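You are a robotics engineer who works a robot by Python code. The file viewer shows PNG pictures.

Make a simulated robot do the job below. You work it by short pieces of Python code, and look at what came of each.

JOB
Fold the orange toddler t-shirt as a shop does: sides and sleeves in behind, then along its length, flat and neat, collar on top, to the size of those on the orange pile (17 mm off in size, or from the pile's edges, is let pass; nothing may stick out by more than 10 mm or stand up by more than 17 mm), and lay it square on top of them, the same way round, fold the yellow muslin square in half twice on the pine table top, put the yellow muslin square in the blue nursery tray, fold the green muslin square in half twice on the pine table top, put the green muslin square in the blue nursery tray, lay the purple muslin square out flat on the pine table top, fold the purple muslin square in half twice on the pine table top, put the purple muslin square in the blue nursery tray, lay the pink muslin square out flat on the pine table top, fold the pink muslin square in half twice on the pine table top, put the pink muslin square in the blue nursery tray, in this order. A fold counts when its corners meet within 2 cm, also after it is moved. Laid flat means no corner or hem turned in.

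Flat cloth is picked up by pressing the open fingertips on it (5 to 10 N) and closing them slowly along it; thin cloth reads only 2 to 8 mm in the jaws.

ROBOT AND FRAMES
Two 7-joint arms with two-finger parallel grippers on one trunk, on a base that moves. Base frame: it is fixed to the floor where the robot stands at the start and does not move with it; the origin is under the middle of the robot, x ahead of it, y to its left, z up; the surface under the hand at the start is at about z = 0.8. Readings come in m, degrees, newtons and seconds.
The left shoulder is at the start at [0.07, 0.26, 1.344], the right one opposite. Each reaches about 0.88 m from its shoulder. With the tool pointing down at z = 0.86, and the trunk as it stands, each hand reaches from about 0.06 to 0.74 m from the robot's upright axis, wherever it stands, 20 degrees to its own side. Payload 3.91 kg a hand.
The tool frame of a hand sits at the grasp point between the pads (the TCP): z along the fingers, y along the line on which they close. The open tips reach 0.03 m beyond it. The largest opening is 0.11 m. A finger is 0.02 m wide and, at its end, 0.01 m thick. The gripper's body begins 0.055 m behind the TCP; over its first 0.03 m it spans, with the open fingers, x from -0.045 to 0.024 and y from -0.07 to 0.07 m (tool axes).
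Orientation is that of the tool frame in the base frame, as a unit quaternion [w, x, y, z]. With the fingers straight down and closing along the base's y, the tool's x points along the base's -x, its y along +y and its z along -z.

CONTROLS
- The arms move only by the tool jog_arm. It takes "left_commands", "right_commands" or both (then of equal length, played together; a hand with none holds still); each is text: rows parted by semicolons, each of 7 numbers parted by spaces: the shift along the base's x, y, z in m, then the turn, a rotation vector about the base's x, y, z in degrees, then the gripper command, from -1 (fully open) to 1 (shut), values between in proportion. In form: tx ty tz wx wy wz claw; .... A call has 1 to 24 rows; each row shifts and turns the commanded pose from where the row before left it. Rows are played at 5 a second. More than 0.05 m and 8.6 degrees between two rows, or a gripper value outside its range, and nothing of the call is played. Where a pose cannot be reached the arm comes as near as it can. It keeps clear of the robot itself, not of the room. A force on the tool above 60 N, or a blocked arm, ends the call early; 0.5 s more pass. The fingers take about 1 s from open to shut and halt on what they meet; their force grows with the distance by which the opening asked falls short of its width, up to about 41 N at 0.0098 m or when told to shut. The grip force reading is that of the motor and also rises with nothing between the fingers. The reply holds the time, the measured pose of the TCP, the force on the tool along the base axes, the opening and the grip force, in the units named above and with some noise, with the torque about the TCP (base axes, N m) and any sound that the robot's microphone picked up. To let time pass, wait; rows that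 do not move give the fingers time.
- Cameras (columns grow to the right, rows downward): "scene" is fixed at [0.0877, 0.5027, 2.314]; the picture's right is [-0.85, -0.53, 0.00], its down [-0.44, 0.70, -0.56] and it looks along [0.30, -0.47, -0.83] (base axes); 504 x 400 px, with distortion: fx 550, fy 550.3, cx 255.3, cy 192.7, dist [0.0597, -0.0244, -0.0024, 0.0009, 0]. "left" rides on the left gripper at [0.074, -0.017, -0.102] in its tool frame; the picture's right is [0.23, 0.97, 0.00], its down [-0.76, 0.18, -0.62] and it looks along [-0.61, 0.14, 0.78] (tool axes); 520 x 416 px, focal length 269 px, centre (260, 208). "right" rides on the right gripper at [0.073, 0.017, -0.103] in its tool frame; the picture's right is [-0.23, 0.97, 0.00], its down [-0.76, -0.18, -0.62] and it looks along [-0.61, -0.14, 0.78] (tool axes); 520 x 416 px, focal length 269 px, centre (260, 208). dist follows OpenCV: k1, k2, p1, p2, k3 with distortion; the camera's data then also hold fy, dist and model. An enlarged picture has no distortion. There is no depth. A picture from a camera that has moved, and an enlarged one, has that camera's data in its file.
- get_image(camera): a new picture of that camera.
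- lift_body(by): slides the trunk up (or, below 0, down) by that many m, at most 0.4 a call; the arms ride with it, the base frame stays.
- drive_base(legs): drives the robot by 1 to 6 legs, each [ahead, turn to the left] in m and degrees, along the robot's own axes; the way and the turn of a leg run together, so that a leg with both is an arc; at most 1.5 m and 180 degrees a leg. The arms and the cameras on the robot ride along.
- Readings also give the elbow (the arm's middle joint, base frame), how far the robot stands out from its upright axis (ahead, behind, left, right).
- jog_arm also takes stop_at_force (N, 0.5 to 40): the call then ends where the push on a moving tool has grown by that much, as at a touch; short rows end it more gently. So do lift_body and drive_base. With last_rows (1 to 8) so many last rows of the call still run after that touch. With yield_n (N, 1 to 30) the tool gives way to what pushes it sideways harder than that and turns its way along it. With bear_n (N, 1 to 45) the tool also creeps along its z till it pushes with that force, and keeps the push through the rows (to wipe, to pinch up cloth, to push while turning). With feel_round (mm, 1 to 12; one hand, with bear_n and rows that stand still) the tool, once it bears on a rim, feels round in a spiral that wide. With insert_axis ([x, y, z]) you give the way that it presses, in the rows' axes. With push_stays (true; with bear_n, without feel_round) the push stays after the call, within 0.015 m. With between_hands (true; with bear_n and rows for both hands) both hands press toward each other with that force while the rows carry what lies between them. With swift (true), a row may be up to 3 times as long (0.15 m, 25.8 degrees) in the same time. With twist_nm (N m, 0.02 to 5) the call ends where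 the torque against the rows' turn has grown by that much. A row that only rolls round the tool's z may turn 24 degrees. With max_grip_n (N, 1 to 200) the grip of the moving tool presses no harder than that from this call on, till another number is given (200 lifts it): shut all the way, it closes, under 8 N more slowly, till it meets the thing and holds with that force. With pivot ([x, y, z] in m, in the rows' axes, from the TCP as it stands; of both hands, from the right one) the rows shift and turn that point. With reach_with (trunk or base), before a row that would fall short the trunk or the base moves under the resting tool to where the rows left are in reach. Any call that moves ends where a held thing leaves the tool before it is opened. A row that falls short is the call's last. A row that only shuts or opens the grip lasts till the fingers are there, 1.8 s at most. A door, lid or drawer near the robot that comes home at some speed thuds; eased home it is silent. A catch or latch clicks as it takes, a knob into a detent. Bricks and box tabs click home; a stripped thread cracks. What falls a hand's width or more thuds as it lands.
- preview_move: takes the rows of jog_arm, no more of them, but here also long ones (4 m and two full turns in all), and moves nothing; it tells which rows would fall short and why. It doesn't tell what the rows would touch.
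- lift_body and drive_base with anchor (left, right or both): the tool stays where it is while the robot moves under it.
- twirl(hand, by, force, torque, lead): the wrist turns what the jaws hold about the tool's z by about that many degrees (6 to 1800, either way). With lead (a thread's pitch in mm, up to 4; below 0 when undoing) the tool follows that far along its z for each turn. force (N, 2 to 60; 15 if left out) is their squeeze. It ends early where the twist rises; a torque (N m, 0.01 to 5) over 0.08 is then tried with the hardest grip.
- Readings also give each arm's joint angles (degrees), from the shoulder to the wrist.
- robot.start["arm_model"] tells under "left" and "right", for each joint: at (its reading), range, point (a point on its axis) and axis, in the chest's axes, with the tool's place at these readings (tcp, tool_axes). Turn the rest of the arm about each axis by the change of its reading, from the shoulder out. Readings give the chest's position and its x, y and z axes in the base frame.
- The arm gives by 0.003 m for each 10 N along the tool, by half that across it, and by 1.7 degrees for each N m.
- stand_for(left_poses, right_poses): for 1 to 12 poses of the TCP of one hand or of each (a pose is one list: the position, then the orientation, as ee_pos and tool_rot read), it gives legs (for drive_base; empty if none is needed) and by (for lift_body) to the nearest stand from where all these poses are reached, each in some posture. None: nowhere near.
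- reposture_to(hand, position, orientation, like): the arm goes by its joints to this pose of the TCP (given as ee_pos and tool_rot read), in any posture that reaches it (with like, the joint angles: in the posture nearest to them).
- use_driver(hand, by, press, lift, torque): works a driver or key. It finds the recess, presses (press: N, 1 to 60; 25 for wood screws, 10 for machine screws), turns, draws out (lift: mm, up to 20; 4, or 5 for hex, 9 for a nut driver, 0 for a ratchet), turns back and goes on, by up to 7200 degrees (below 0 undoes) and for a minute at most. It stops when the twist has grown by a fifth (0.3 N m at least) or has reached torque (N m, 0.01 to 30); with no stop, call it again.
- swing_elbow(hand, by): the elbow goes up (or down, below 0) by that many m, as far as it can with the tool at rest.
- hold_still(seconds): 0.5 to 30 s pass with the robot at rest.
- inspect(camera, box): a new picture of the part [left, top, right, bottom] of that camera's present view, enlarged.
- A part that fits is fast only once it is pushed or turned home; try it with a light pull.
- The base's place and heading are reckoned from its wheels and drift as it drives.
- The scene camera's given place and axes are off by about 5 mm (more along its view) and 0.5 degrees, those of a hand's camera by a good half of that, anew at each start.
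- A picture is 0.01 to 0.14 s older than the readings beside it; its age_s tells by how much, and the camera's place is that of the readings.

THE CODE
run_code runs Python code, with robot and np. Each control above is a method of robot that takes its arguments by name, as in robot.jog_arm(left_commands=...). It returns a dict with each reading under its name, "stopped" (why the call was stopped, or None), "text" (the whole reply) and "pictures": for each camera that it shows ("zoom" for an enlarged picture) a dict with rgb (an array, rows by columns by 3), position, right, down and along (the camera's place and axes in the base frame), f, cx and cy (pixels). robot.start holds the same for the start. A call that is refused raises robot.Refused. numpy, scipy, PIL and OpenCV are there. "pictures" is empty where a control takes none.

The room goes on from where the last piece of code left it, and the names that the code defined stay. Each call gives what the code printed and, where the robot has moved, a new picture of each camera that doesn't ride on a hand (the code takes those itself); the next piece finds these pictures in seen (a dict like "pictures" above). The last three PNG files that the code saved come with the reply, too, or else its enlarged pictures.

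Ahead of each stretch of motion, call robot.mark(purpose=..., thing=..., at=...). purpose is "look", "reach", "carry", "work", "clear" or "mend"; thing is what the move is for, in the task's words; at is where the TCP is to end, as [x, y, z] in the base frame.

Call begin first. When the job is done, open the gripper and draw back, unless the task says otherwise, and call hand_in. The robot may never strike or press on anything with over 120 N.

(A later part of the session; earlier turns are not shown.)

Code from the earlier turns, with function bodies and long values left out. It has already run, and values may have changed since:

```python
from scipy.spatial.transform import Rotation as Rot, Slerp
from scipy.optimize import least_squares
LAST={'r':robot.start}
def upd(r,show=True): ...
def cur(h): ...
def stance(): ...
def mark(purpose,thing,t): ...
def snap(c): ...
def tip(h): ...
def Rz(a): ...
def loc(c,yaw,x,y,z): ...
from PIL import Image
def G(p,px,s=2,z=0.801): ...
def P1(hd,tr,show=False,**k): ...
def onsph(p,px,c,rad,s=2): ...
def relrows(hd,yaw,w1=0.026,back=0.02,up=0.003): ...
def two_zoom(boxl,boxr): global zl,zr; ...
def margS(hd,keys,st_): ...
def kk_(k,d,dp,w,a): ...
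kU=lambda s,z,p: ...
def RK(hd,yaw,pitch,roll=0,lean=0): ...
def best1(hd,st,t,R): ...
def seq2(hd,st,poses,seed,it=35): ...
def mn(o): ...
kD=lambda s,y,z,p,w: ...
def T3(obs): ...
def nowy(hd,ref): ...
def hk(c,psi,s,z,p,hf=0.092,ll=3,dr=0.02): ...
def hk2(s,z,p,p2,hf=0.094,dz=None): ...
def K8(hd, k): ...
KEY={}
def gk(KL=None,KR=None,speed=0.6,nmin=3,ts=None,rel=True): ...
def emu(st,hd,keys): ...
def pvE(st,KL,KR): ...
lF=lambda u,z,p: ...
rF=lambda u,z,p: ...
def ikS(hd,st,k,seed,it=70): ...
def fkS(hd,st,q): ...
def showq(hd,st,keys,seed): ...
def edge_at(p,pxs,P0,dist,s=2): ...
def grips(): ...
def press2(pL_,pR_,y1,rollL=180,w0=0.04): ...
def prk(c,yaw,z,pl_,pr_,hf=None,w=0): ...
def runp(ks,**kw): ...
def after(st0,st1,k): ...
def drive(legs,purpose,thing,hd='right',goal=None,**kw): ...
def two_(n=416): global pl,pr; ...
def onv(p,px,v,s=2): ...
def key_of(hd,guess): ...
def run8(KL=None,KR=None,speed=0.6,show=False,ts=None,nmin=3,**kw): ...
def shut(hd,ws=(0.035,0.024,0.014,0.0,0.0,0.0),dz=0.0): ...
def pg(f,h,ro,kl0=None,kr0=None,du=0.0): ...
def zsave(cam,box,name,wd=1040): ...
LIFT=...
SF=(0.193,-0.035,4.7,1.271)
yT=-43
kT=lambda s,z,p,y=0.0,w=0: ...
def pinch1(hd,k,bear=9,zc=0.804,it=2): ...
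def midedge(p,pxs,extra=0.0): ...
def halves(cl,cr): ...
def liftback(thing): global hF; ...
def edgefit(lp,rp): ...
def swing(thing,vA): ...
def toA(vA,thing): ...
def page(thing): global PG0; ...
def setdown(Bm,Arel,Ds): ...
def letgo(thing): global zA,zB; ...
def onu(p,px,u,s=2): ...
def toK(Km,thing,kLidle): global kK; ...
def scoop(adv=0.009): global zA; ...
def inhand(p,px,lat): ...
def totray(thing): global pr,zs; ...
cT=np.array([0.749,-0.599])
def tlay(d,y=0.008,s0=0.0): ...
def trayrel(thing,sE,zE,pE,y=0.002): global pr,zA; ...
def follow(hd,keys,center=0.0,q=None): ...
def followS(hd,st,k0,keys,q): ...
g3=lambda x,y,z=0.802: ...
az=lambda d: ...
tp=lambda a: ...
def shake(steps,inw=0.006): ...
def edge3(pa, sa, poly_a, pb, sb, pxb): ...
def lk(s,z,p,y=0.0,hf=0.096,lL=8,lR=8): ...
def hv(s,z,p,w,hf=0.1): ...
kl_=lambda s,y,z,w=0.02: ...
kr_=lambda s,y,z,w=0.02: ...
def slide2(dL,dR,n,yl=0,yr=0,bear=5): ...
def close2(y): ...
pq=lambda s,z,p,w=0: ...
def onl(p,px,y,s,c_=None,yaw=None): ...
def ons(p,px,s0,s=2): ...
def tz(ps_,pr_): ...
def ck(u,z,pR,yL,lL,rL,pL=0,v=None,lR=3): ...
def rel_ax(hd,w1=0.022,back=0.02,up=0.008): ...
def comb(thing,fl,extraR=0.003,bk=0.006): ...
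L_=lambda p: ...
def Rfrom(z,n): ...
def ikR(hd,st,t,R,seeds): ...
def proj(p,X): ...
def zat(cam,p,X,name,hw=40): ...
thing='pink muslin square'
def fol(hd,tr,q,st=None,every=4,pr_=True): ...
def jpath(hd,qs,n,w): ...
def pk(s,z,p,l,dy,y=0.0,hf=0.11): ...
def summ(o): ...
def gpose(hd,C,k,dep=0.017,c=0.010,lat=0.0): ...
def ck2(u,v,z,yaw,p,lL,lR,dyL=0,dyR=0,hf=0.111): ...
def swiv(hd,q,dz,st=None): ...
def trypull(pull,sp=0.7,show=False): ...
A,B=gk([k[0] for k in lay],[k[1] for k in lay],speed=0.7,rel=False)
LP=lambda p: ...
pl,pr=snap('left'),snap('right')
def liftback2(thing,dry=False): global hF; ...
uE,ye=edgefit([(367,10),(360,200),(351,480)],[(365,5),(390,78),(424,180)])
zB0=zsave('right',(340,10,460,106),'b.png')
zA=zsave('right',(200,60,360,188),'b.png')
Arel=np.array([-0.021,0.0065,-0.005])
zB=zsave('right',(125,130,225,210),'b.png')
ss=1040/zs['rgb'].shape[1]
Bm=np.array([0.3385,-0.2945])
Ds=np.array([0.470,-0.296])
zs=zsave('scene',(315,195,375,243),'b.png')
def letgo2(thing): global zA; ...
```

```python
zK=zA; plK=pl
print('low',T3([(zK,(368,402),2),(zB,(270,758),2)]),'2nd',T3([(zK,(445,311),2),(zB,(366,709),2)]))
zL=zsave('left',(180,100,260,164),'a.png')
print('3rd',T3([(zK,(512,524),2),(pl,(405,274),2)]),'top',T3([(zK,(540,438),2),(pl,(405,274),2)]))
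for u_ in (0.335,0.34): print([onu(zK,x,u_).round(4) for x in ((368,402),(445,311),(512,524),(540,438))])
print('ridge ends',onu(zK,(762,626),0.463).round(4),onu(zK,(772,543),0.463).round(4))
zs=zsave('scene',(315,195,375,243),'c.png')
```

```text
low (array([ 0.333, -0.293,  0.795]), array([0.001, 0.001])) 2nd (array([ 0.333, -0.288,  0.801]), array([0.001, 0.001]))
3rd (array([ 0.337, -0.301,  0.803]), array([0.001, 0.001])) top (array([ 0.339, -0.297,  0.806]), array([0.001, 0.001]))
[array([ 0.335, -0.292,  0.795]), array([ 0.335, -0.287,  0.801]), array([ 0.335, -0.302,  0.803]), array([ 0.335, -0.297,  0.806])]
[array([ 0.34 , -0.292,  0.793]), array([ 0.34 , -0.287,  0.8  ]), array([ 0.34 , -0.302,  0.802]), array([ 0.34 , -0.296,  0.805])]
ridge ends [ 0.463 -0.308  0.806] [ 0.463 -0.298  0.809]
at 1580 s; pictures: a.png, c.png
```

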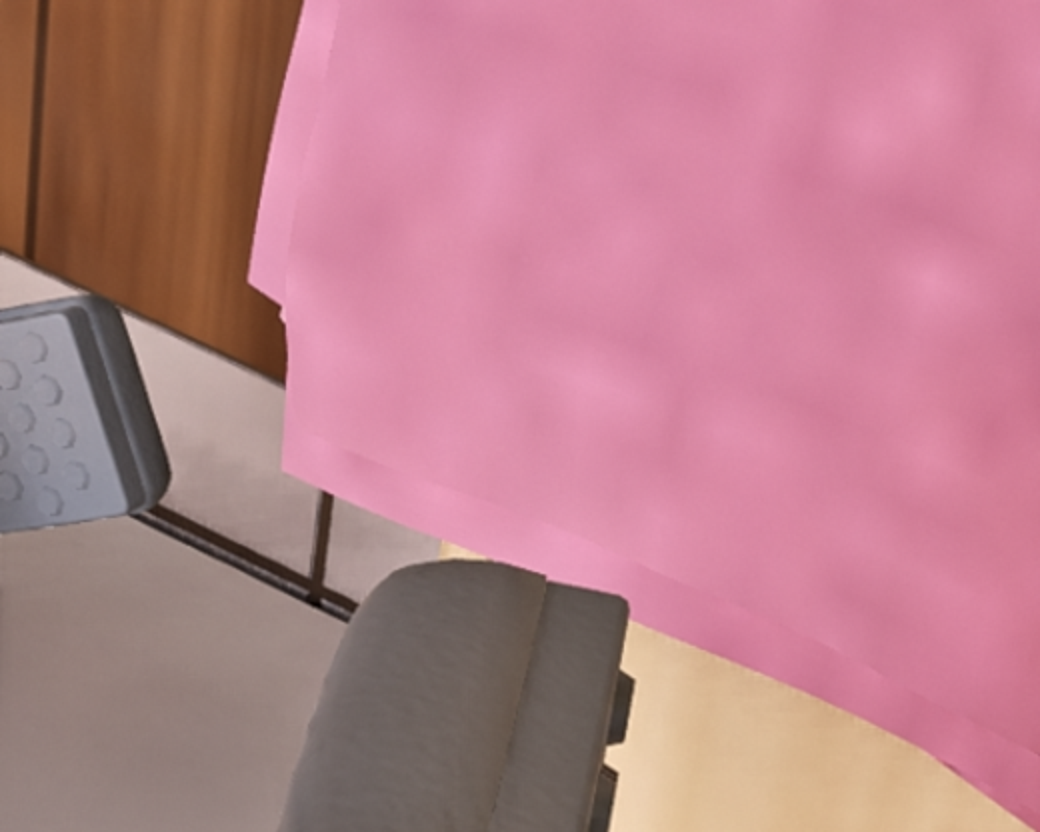

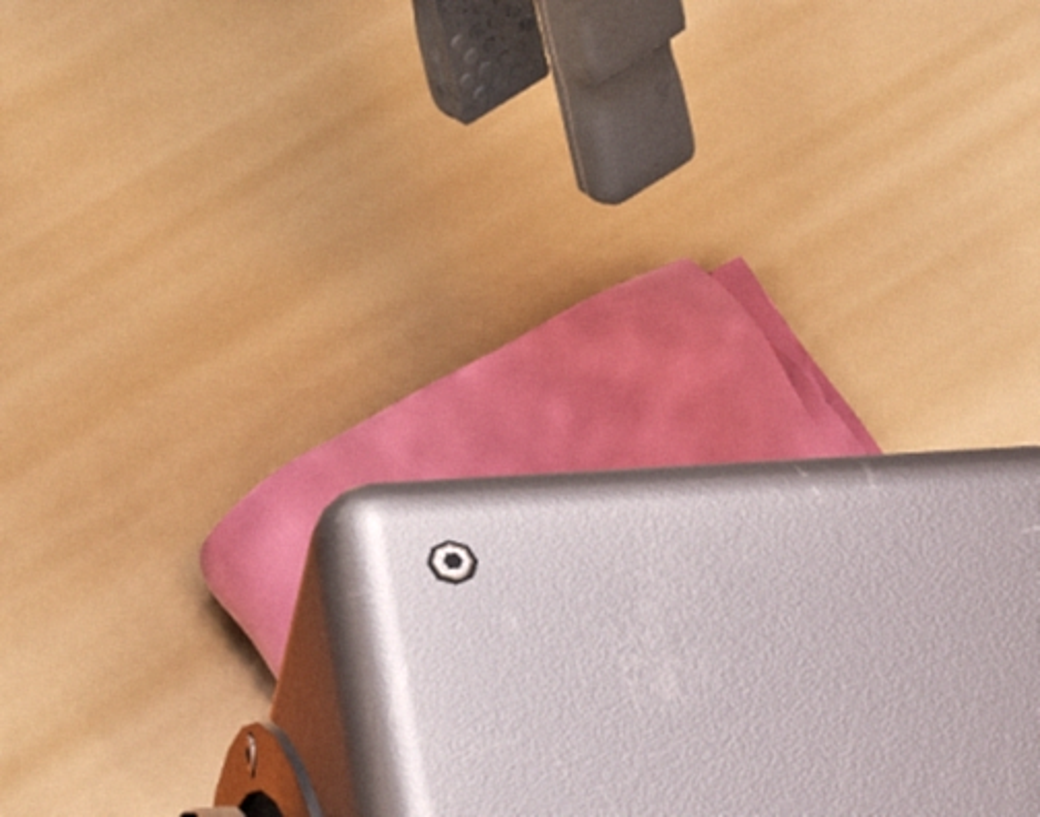

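```python
Km=np.array([0.335,-0.2868])
u_=uE-0.0097; kK=(u_,Km[1]+(u_-Km[0])*0.9,0.802,43,85,0.05,0,180); print(np.round(kK,4))
mark('reach',thing,K8('right',kK)[0])
run8([(0.505,-0.135,0.95,-15,-15,0.03,2,0),(0.55,-0.054,0.95,-30,0,0.035,5,0)],[(kK[0]-0.023,kK[1]-0.024,0.802,40,85,0.052,0,180),kK],speed=0.7,show=True)
two_(300); zK2=zsave('right',(205,130,315,218),'b.png')
```

```text
[  0.344  -0.279   0.802  43.     85.      0.05    0.    180.   ]
t=1582.1 stance [  0.05   -0.039 -30.627   1.268]
  l p [ 0.551 -0.051  0.98 ] z [-0.04 -0.07 -1.  ] x [ 0.5   0.86 -0.08] w 0.0344 g 0.2 F [ 1.4 -0.7 -0.7] q [ 101   40 -113  123  -68   -1   82] elb [0.62 0.18 1.32]
  r p [ 0.322 -0.298  0.804] z [ 0.73  0.68 -0.08] x [-0.68  0.73  0.01] w 0.0505 g 0.1 F [-0.1  0.7  0. ] q [ 21  42 -80  96   6  25 121] elb [-0.04 -0.56  0.99]
at 1582 s; pictures: scene, a.png, c.png, b.png
```

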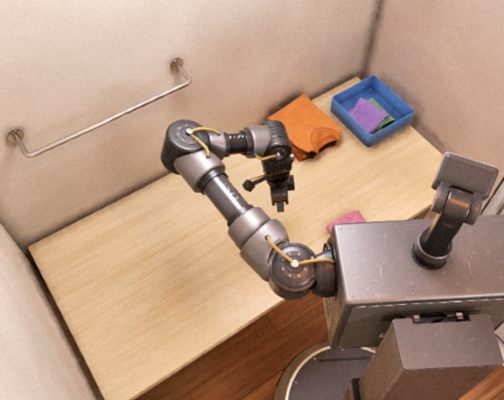

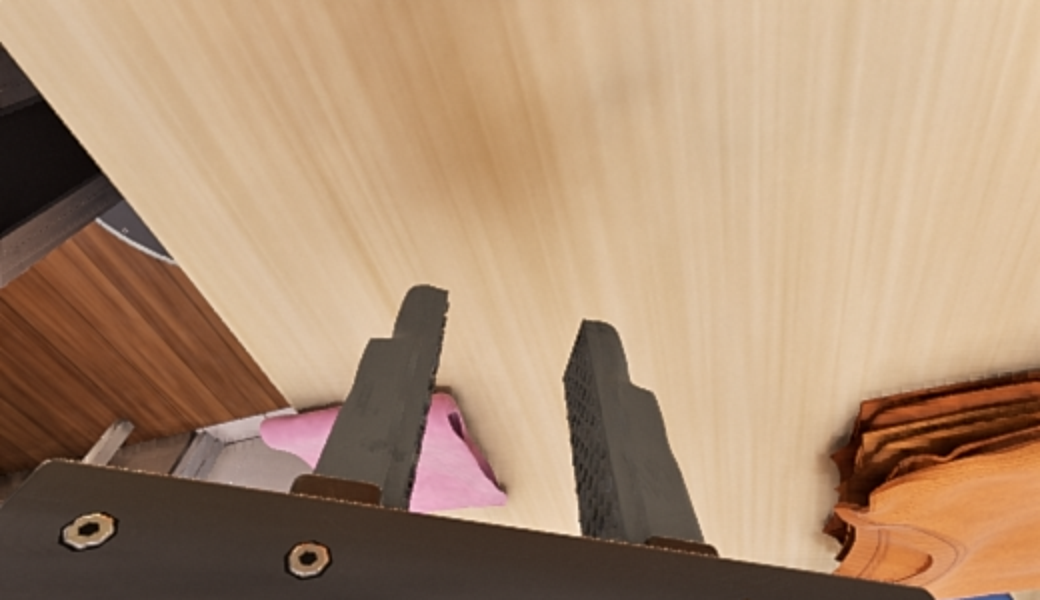

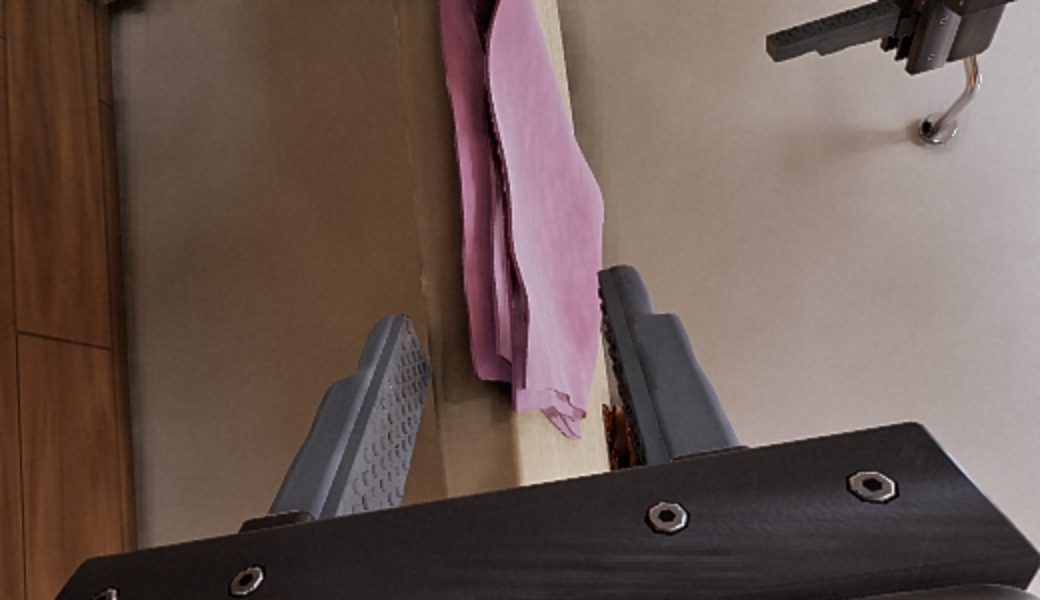

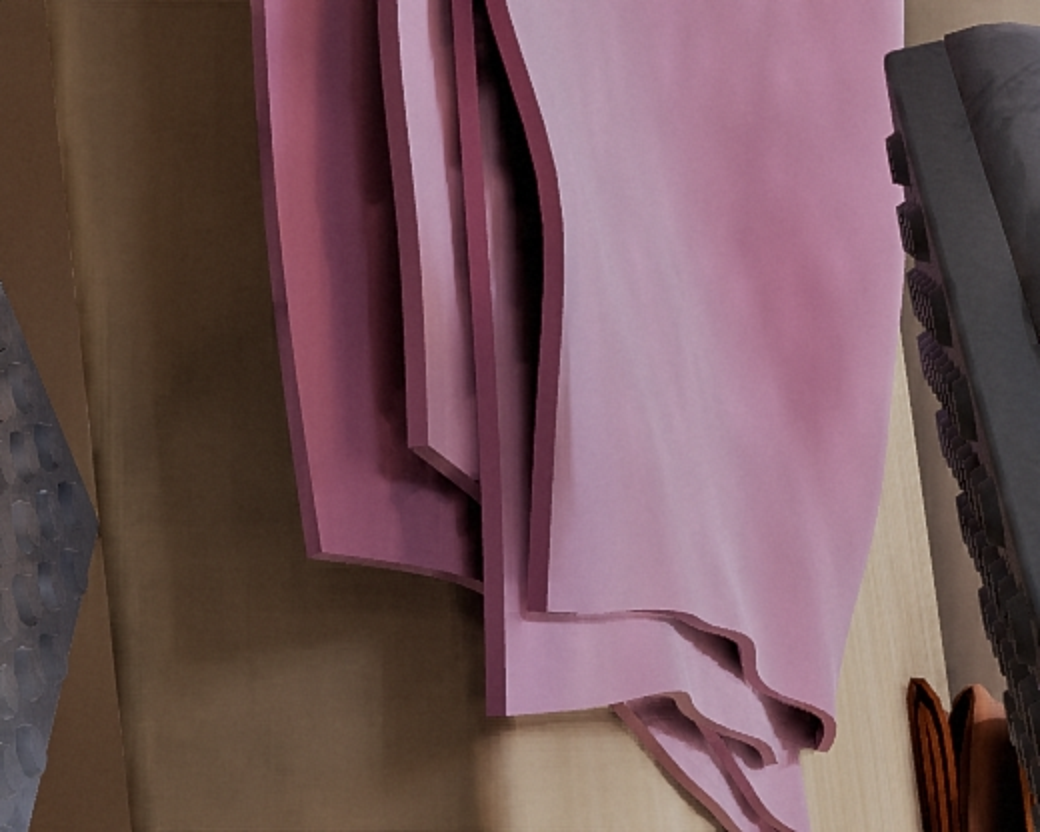

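```python
P=[T3([(zK,a,2),(zK2,b,2)]) for a,b in (((368,402),(314,555)),((445,311),(418,447)),((512,524),(496,715)),((540,438),(537,611)))]
Q=np.array([p[0] for p in P]); print(Q.tolist()); print(np.linalg.norm(Q[:,None]-Q[None],axis=2).max().round(4))
D=(Q-tip('right'))@cur('right')[1]; print(D.round(4))
if (D[:,2]<-0.012).all():
    shut('right',dz=0.002); two_(300); zK4=zsave('right',(205,110,315,198),'b.png')
```

```text
[[0.3313, -0.2929, 0.7956], [0.3311, -0.2881, 0.8019], [0.3377, -0.3021, 0.803], [0.341, -0.2963, 0.8053]]
0.0155
[[-0.003 -0.008 -0.019]
 [ 0.001 -0.001 -0.016]
 [-0.013 -0.001 -0.021]
 [-0.011  0.002 -0.015]]
{'left': (0.0344, 0.2), 'right': (0.0038, 41.5)} [ 0.3  0.6 -0.2]
at 1584 s; pictures: scene, a.png, c.png, b.png
```

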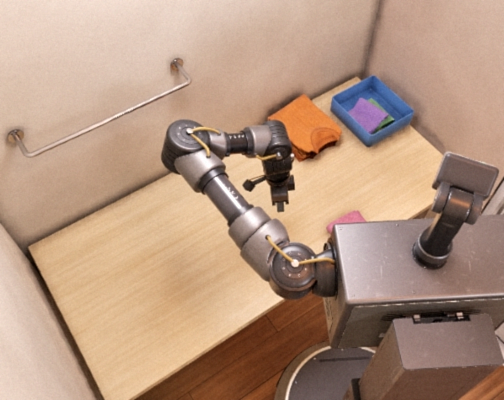

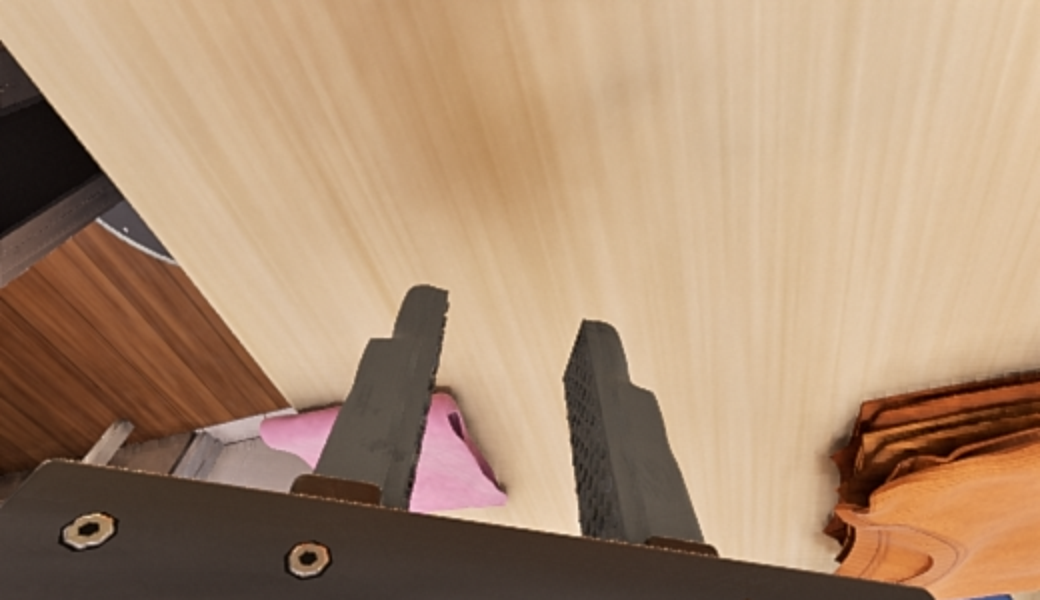

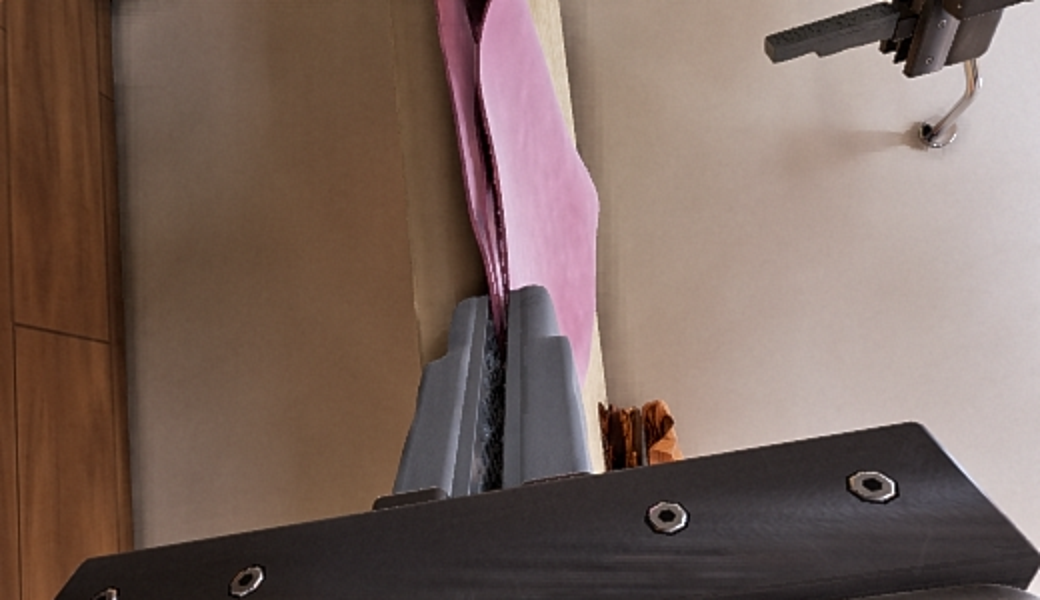

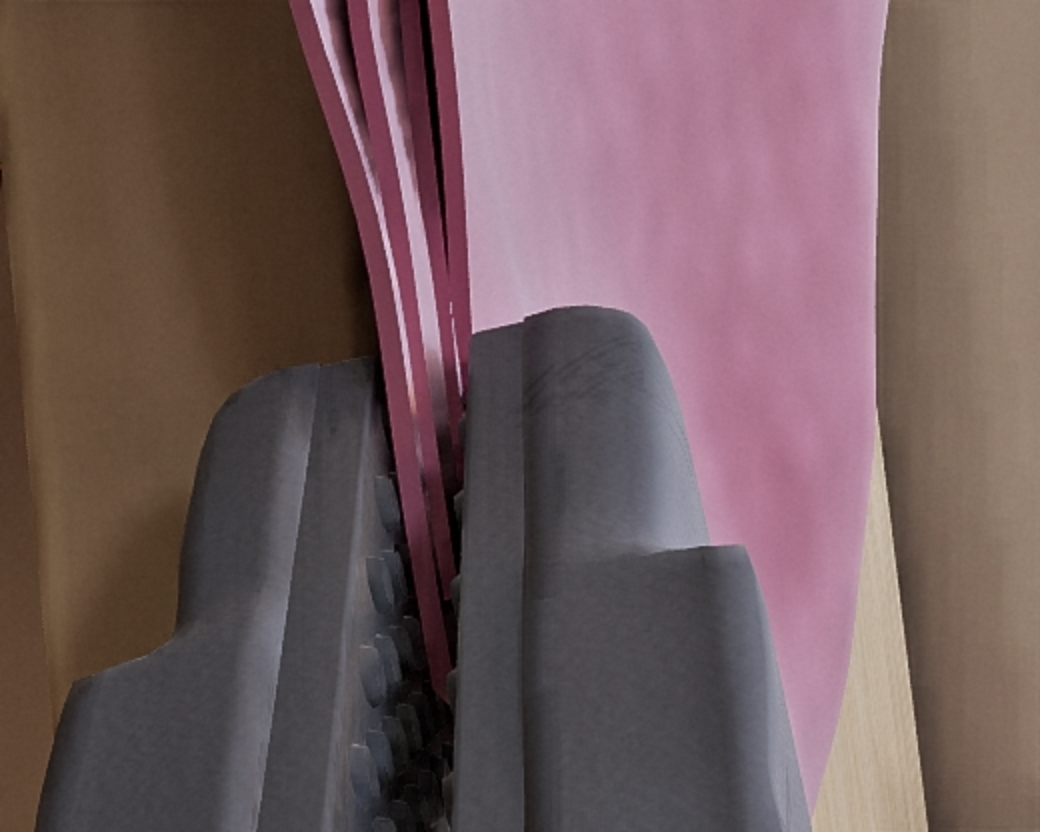

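```python
LIFT3=[(k[0]-0.001*(i==0),k[1]-0.035,k[2]+0.003*i,*k[3:]) for i,k in enumerate(LIFT)]
_,TR=gk(None,[KEY['right']]+LIFT3,speed=0.6); o=fol('right',TR,LAST['r']['right_joint angles'],pr_=False); print(summ(o))
if min(x[2][3][1] for x in o)>-0.625:
    mark('carry',thing,K8('right',LIFT3[-1])[0])
    run8(None,LIFT3,speed=0.6,show=True)
    two_(300); print(grips()); zs=zsave('scene',(340,150,440,230),'b.png')
```

```text
elb v -0.629..-0.548 zmin 1.00 | wrist v max -0.338 zmin 0.83 | e 0.000 | margin 1 | end [103.  16. -90. 115. -83.  13. 135.]
at 1584 s; pictures: none, as the robot has not moved
```

```python
for nm,sv,su in (('a',(-0.034,-0.018,0.005,0.01,0.0),(0,0.004,0.01,0.015,0.02)),('b',(-0.034,-0.015,0.015,0.025,0.015),(0,0.008,0.025,0.04,0.04)),('c',(-0.034,-0.02,0.0,0.01,0.0),(0,0.012,0.04,0.06,0.06))):
    L3=[(k[0]+du-0.001*(i==0),k[1]+dv,k[2]+0.003*i,*k[3:]) for i,(k,dv,du) in enumerate(zip(LIFT,sv,su))]
    _,TR=gk(None,[KEY['right']]+L3,speed=0.6); o=fol('right',TR,LAST['r']['right_joint angles'],pr_=False); print(nm,summ(o)); globals()['L3'+nm]=L3
```

```text
a elb v -0.616..-0.516 zmin 1.00 | wrist v max -0.295 zmin 0.83 | e 0.000 | margin 2 | end [104.  10. -91. 111. -81.  13. 137.]
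b elb v -0.613..-0.496 zmin 1.00 | wrist v max -0.279 zmin 0.83 | e 0.000 | margin 3 | end [104.   7. -92. 106. -81.  14. 135.]
c elb v -0.614..-0.497 zmin 1.00 | wrist v max -0.294 zmin 0.83 | e 0.000 | margin 3 | end [104.   7. -93. 100. -81.  14. 129.]
at 1584 s; pictures: none, as the robot has not moved
```

```python
mark('carry',thing,K8('right',L3b[-1])[0])
run8(None,L3b,speed=0.6,show=True)
two_(300); print(grips()); zs=zsave('scene',(330,140,430,220),'b.png')
```

```text
t=1591.5 stance [  0.05   -0.039 -30.627   1.267]
  l p [ 0.551 -0.051  0.98 ] z [-0.04 -0.07 -1.  ] x [ 0.5   0.86 -0.08] w 0.0344 g 0.1 F [ 1.4 -0.6 -0.6] q [ 102   40 -113  124  -68    0   82] elb [0.62 0.18 1.32]
  r p [ 0.429 -0.277  1.087] z [ 0.03  0.08 -1.  ] x [-0.91 -0.42 -0.06] w 0.0038 g 40.5 F [ 0.2  0.8 -0.3] q [ 111    6 -101  107  -70   17  137] elb [ 0.28 -0.49  1.4 ]
{'left': (0.0344, 0.1), 'right': (0.0038, 40.5)}
at 1592 s; pictures: scene, a.png, c.png, b.png
```

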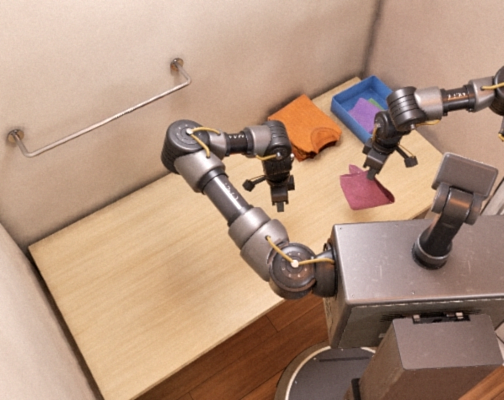

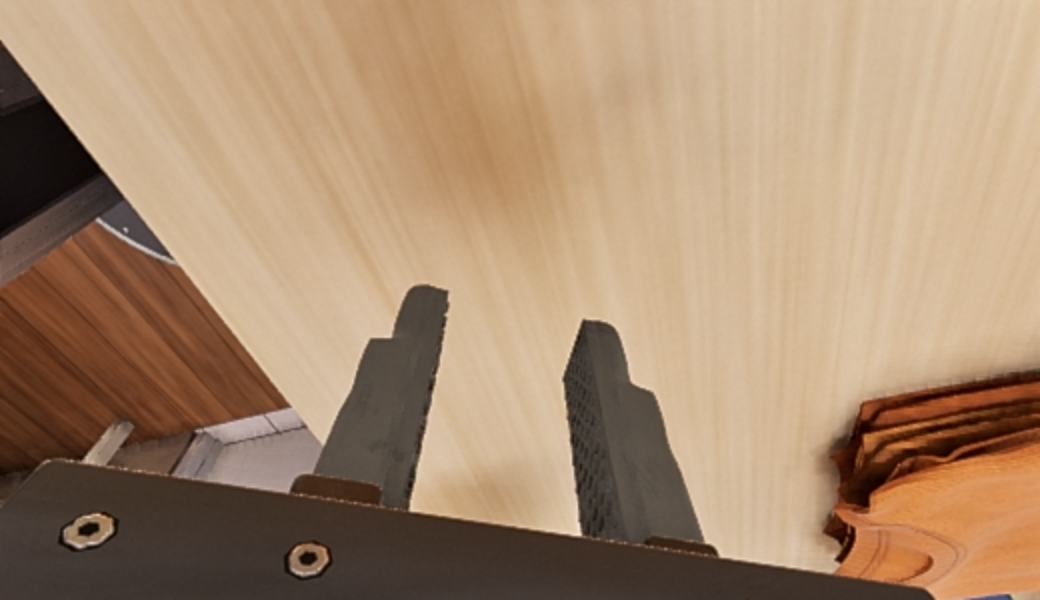

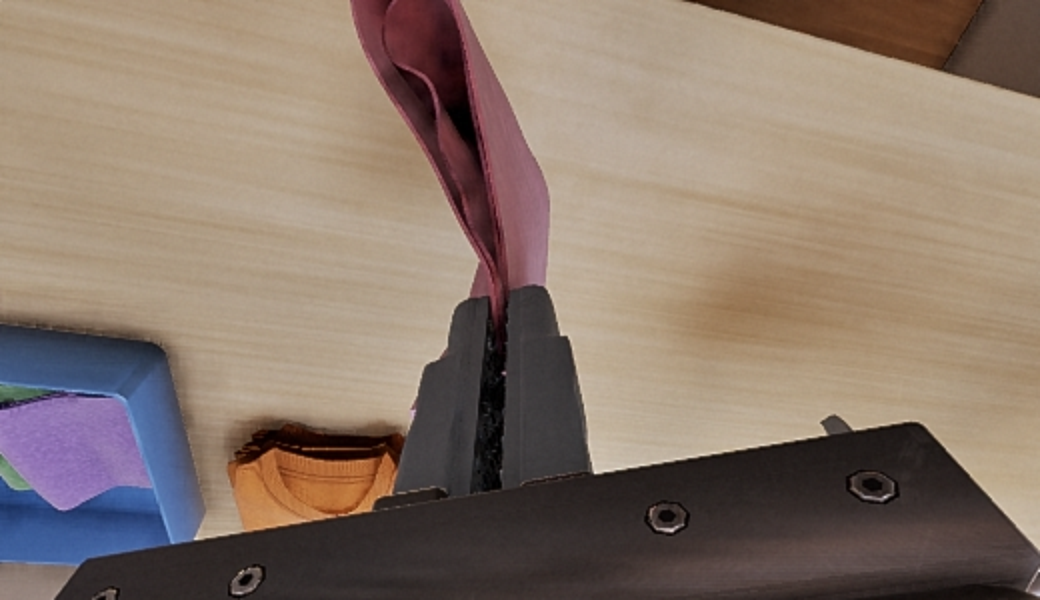

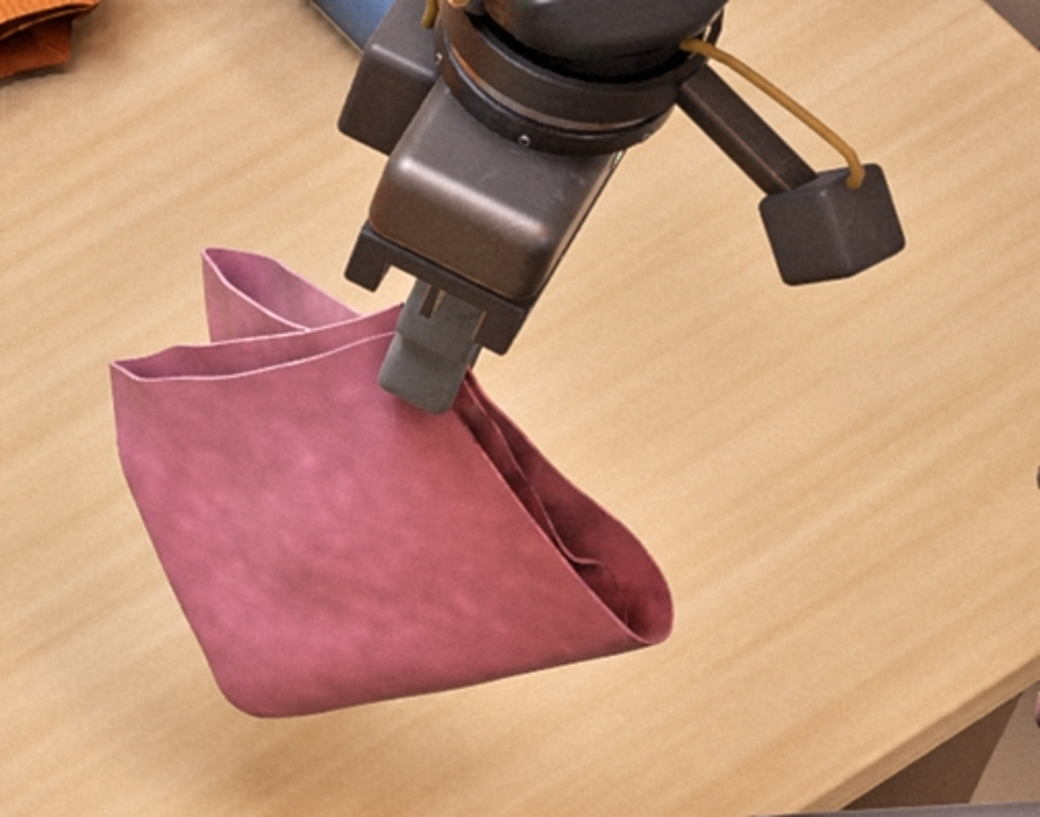

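```python
s0=stance()
r=drive([[0.0,float(-0.8-s0[2])],[0.142,5.7]],'carry',thing,goal=SF)
R=cur('right')[1]; s_=least_squares(lambda x: Rot.from_matrix(RK('right',x[0],x[1],0,x[2])@R.T).as_rotvec(),[-30,0,0]); KEY['right']=(*tip('right'),s_.x[0],s_.x[1],0,s_.x[2],0); print(np.round(KEY['right'],3))
ks=[(0.70,-0.33,1.078,-42,8,0,0,0),(0.765,-0.55,1.072,-54,14,0,0,0),(0.778,-0.615,1.055,-60,20,0,0,0)]
_,TR=gk(None,[KEY['right']]+ks,speed=0.7); o=fol('right',TR,LAST['r']['right_joint angles'],pr_=False); print(summ(o))
if not r.get('stopped') and min(x[2][3][1] for x in o)>-0.625:
    mark('carry',thing,loc(cT,yT,-0.082,0,0.89))
    run8(None,ks,speed=0.7,show=True)
    pr=snap('right'); Image.fromarray(pr['rgb'][:300]).resize((1040,600),Image.BICUBIC).save('c.png'); zs=zsave('scene',(320,50,430,138),'b.png')
```

```text
t=1594.8 stance [ 0.187 -0.035  5.011  1.267]
  l p [0.602 0.247 0.982] z [ 0.02 -0.08 -1.  ] x [-0.1   0.99 -0.08] w 0.0344 g 0.0 F [ 1.3  0.3 -0.5] q [ 102   40 -113  124  -68    0   82] elb [0.52 0.48 1.32]
  r p [ 0.634 -0.007  1.088] z [-0.02  0.08 -1.  ] x [-0.49 -0.87 -0.06] w 0.0038 g 40.5 F [-0.7  0.3  0.4] q [ 111    6 -101  107  -70   17  137] elb [ 0.64 -0.26  1.4 ]
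None
[  0.633  -0.005   1.058 -29.133  -3.409   0.      3.554   0.   ]
elb v -0.581..-0.274 zmin 1.36 | wrist v max -0.033 zmin 1.26 | e 0.000 | margin 0 | end [ 121.   59. -128.   80.  -79.   -3.   83.]
t=1600.3 stance [ 0.191 -0.034  4.974  1.266]
  l p [0.605 0.247 0.98 ] z [ 0.01 -0.08 -1.  ] x [-0.1   0.99 -0.08] w 0.0344 g 0.0 F [ 1.3  0.5 -0.6] q [ 102   40 -113  124  -68    0   82] elb [0.52 0.48 1.32]
  r p [ 0.775 -0.606  1.082] z [ 0.17 -0.3  -0.94] x [-0.87 -0.5   0.  ] w 0.0038 g 41.1 F [-0.3  0.5 -0.3] q [ 124   58 -135   81  -75    0   84] elb [ 0.51 -0.58  1.37]
at 1601 s; pictures: scene, c.png, b.png
```

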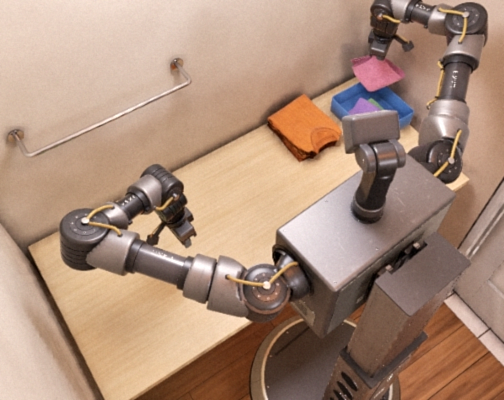

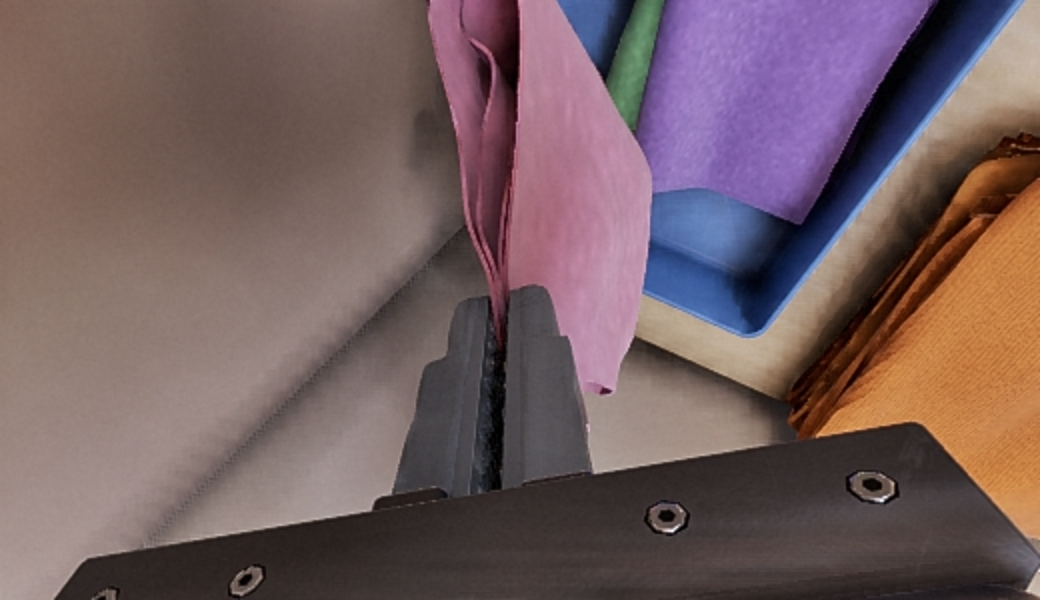

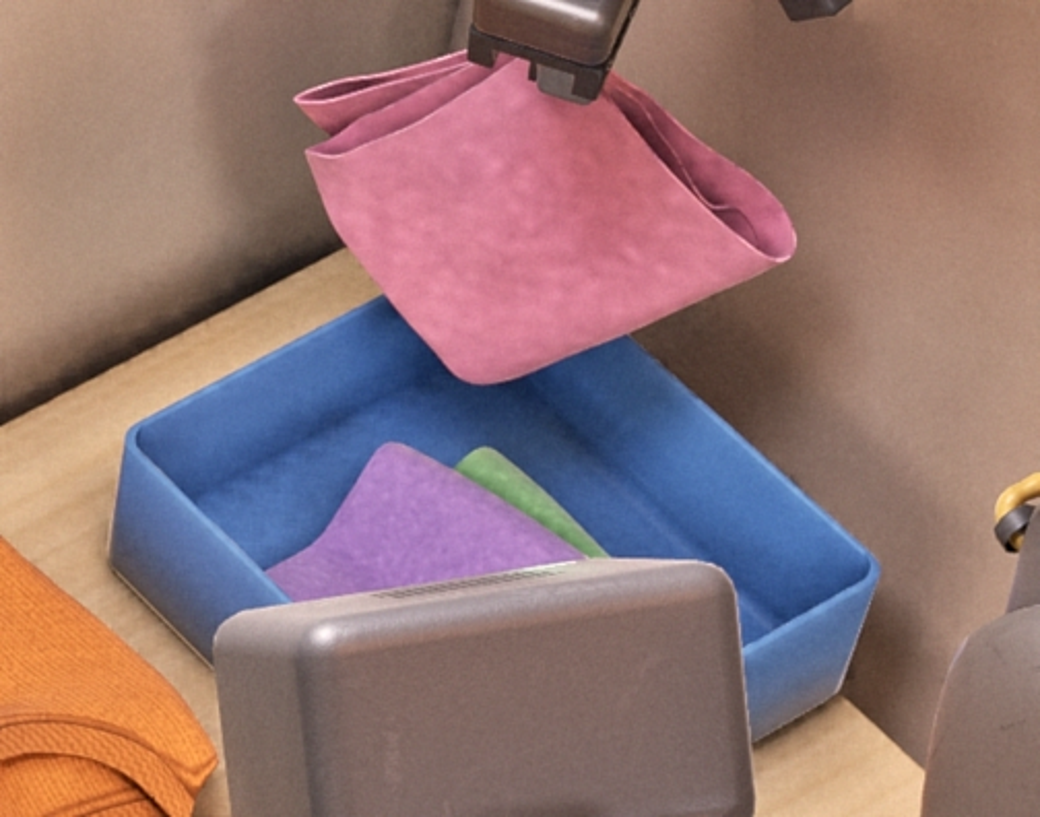

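```python
ss=1040/zs['rgb'].shape[1]; t=tip('right'); print(t)
for n_,a,b in (('tail',(478,384),(651,185)),('near',(305,152),(612,390)),('far',(294,98),(588,428))):
    X,e=T3([(zs,a,ss),(pr,b,2)]); print(n_,X,(X-t).round(3),np.linalg.norm(X-t).round(3),e)
print('rim corner',G(pr,(754,338),2,0.875).round(3),G(zs,(127,432),ss,0.875).round(3),'purple lobe',G(pr,(802,224),2,0.822).round(3),'vs',A[0] if not isinstance(A,list) else (0.8039,-0.507))
print('purple tail',G(zs,(392,443),ss,0.845).round(3),'green tail',G(zs,(487,447),ss,0.835).round(3))
```

```text
[ 0.78  -0.614  1.054]
tail [ 0.776 -0.598  0.919] [-0.005  0.016 -0.135] 0.136 [0.006 0.006]
near [ 0.852 -0.573  0.981] [ 0.071  0.041 -0.073] 0.11 [0.003 0.003]
far [ 0.865 -0.576  0.996] [ 0.085  0.038 -0.059] 0.11 [0.003 0.003]
rim corner [ 0.854 -0.503  0.875] [ 0.854 -0.505  0.875] purple lobe [ 0.803 -0.506  0.822] vs (0.8039, -0.507)
purple tail [ 0.812 -0.608  0.845] green tail [ 0.796 -0.645  0.835]
at 1601 s; pictures: none, as the robot has not moved
```

```python
for d_ in (0.15,0.16,0.17): X=onsph(zs,(478,384),t,d_,ss); print(d_,X.round(3),(X-t).round(3),proj(pr,X).round(0)*2)
ks=[(0.793,-0.638,1.018,-59,28,0,0,0),(0.787,-0.632,0.992,-60,32,0,0,0),(0.772,-0.61,0.981,-61,35,0,0,0),(0.75,-0.581,0.958,-61,36,0,0,0),(0.73,-0.563,0.928,-59,36,0,0,0)]
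_,TR=gk(None,[KEY['right']]+ks+[(0.71,-0.553,0.893,-51,33,0,0,0),kT(-0.075,0.868,24,0.0)],speed=0.4); o=fol('right',TR,LAST['r']['right_joint angles'],pr_=False); print(summ(o))
```

```text
0.15 [ 0.779 -0.61   0.904] [-0.002  0.004 -0.15 ] [632. 156.]
0.16 [ 0.785 -0.618  0.894] [ 0.005 -0.004 -0.16 ] [614. 156.]
0.17 [ 0.791 -0.626  0.885] [ 0.011 -0.011 -0.169] [600. 156.]
elb v -0.607..-0.566 zmin 1.29 | wrist v max -0.452 zmin 1.07 | e 0.000 | margin 6 | end [ 105.   66. -141.  109.  -51.  -29.   86.]
at 1601 s; pictures: none, as the robot has not moved
```

```python
ks=[(0.795,-0.64,1.02,-60,31,0,0,0),(0.792,-0.637,0.996,-61,37,0,0,0),(0.775,-0.612,0.983,-62,40,0,0,0),(0.757,-0.587,0.965,-62,41,0,0,0),(0.741,-0.571,0.936,-61,41,0,0,0)]
_,TR=gk(None,[KEY['right']]+ks,speed=0.4); o=fol('right',TR,LAST['r']['right_joint angles'],pr_=False); print(summ(o))
if min(x[2][3][1] for x in o)>-0.628:
    run8(None,ks,speed=0.4,show=True)
    pr=snap('right'); Image.fromarray(pr['rgb'][:300]).resize((1040,600),Image.BICUBIC).save('c.png'); zs=zsave('scene',(320,50,430,138),'b.png'); zc=zsave('right',(170,60,380,228),'a.png')
```

```text
elb v -0.578..-0.551 zmin 1.32 | wrist v max -0.445 zmin 1.10 | e 0.000 | margin 7 | end [ 107.   52. -140.  105.  -72.  -36.  121.]
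t=1604.9 stance [ 0.191 -0.034  4.974  1.267]
  l p [0.605 0.247 0.98 ] z [ 0.01 -0.08 -1.  ] x [-0.1   0.99 -0.08] w 0.0344 g 0.0 F [ 1.4  0.4 -0.6] q [ 102   40 -113  124  -68    0   82] elb [0.52 0.48 1.32]
  r p [ 0.732 -0.554  0.958] z [ 0.32 -0.57 -0.75] x [-0.87 -0.49 -0.  ] w 0.0038 g 41.5 F [-0.2  0.5 -0.1] q [ 104   55 -134  105  -76  -38  120] elb [ 0.54 -0.56  1.3 ]
at 1605 s; pictures: scene, c.png, b.png, a.png
```

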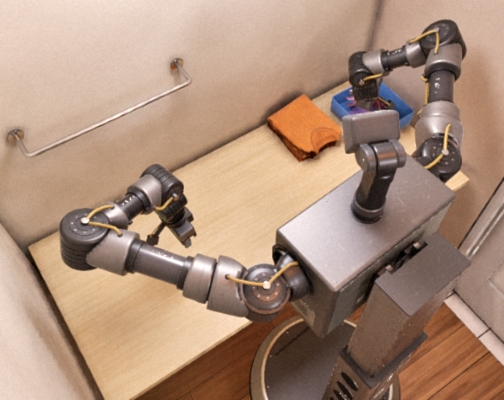

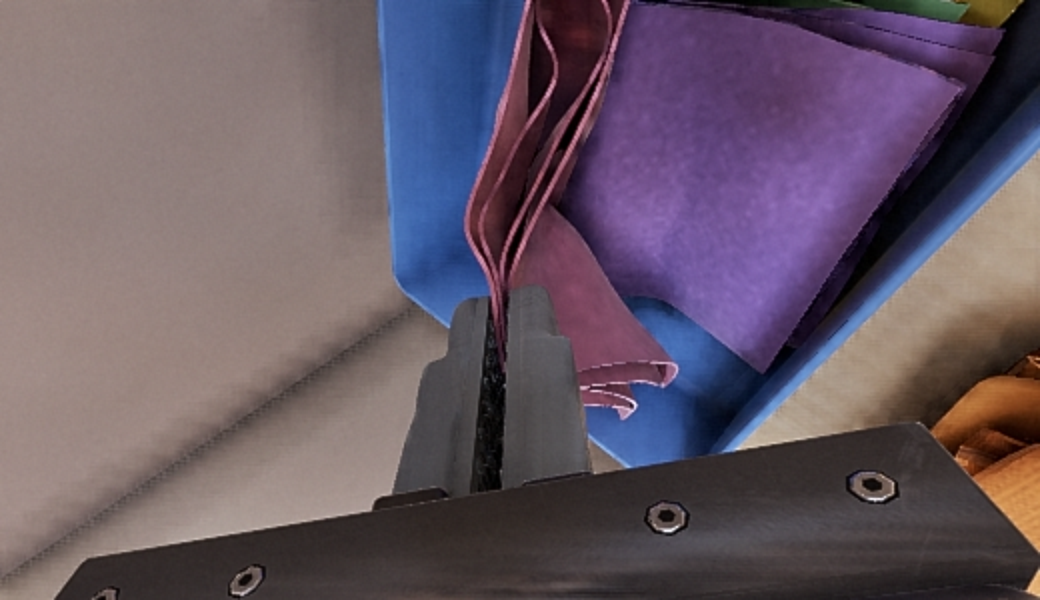

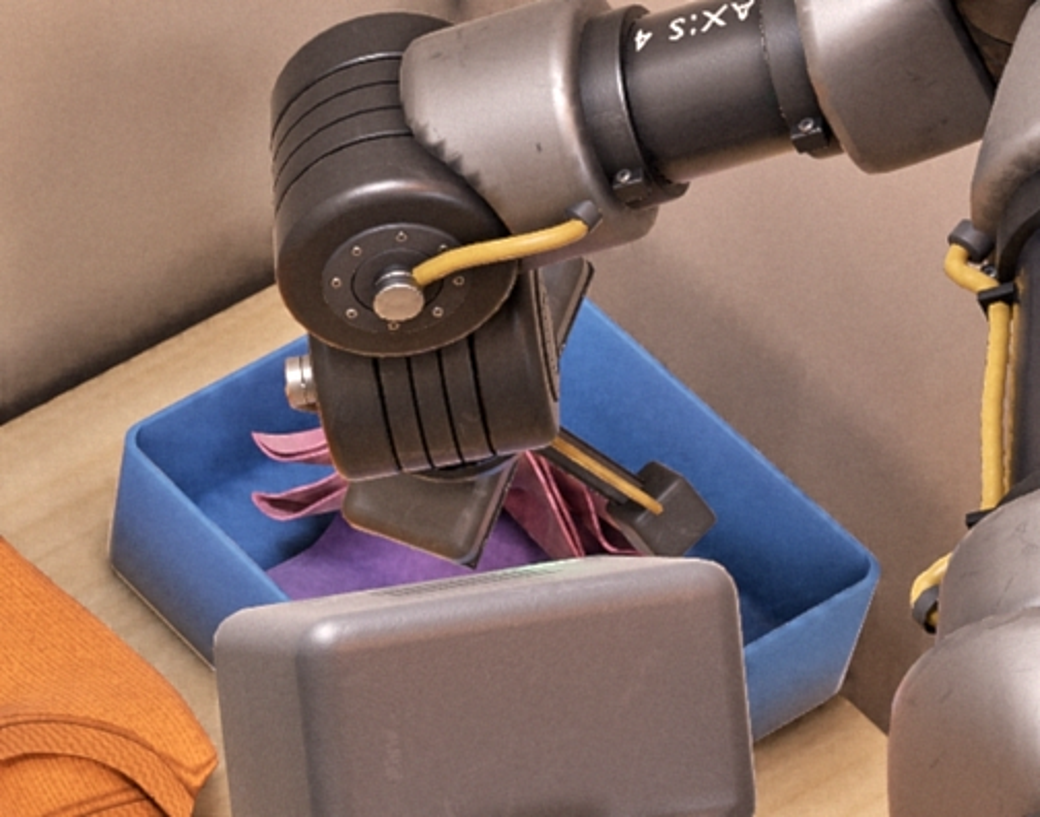

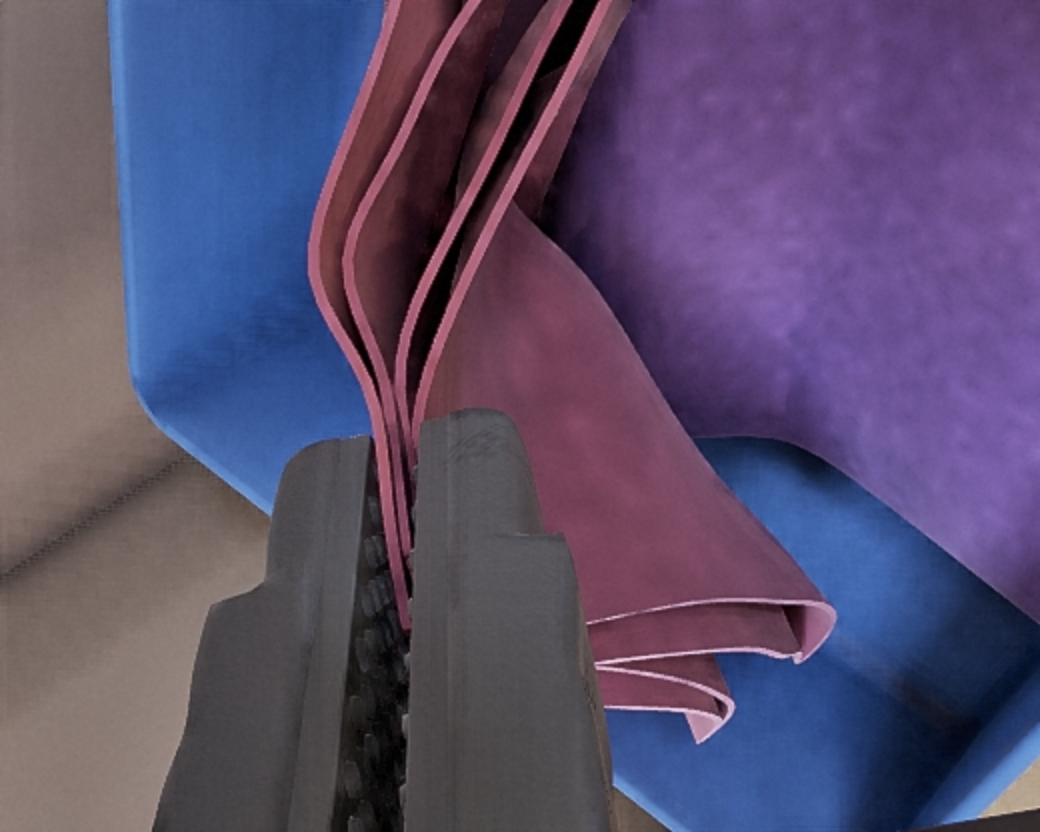

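```python
ss=1040/zs['rgb'].shape[1]; t=tip('right'); print(t)
for n_,a,b in (('near',(252,494),(800,660)),('far',(252,434),(700,742))):
    X,e=T3([(zs,a,ss),(zc,b,2)]); print(n_,X,(X-t).round(3),np.linalg.norm(X-t).round(3),e)
Xn=T3([(zs,(252,494),ss),(zc,(800,660),2)])[0]
for px in ((690,430),(595,290),(515,200)):
    print(px,[G(zc,px,2,z).round(3) for z in (0.835,0.845,0.855)])
print('right corner by scene',[onsph(zs,(600,560),t,r_,ss).round(3) for r_ in (0.07,0.09)])
zs2=zsave('scene',(340,85,400,133),'b.png'); pl=snap('left')
pr=snap('right'); im=pr['rgb'].astype(float); Image.fromarray(np.clip((im/255)**0.6*255,0,255).astype('uint8')[:160,210:410]).resize((1040,832),Image.BICUBIC).save('a.png')
print(proj(pl,(0.78,-0.62,0.86)))
```

```text
[ 0.741 -0.571  0.935]
near [ 0.813 -0.537  0.857] [ 0.072  0.034 -0.079] 0.112 [0.001 0.001]
far [ 0.824 -0.541  0.877] [ 0.083  0.03  -0.058] 0.105 [0.001 0.001]
(690, 430) [array([ 0.803, -0.58 ,  0.835]), array([ 0.794, -0.576,  0.845]), array([ 0.784, -0.573,  0.855])]
(595, 290) [array([ 0.788, -0.607,  0.835]), array([ 0.78 , -0.602,  0.845]), array([ 0.771, -0.598,  0.855])]
(515, 200) [array([ 0.781, -0.628,  0.835]), array([ 0.773, -0.622,  0.845]), array([ 0.765, -0.616,  0.855])]
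right corner by scene [array([ 0.692, -0.597,  0.893]), array([ 0.708, -0.618,  0.866])]
[222.591 390.68 ]
at 1605 s; pictures: b.png, a.png
```

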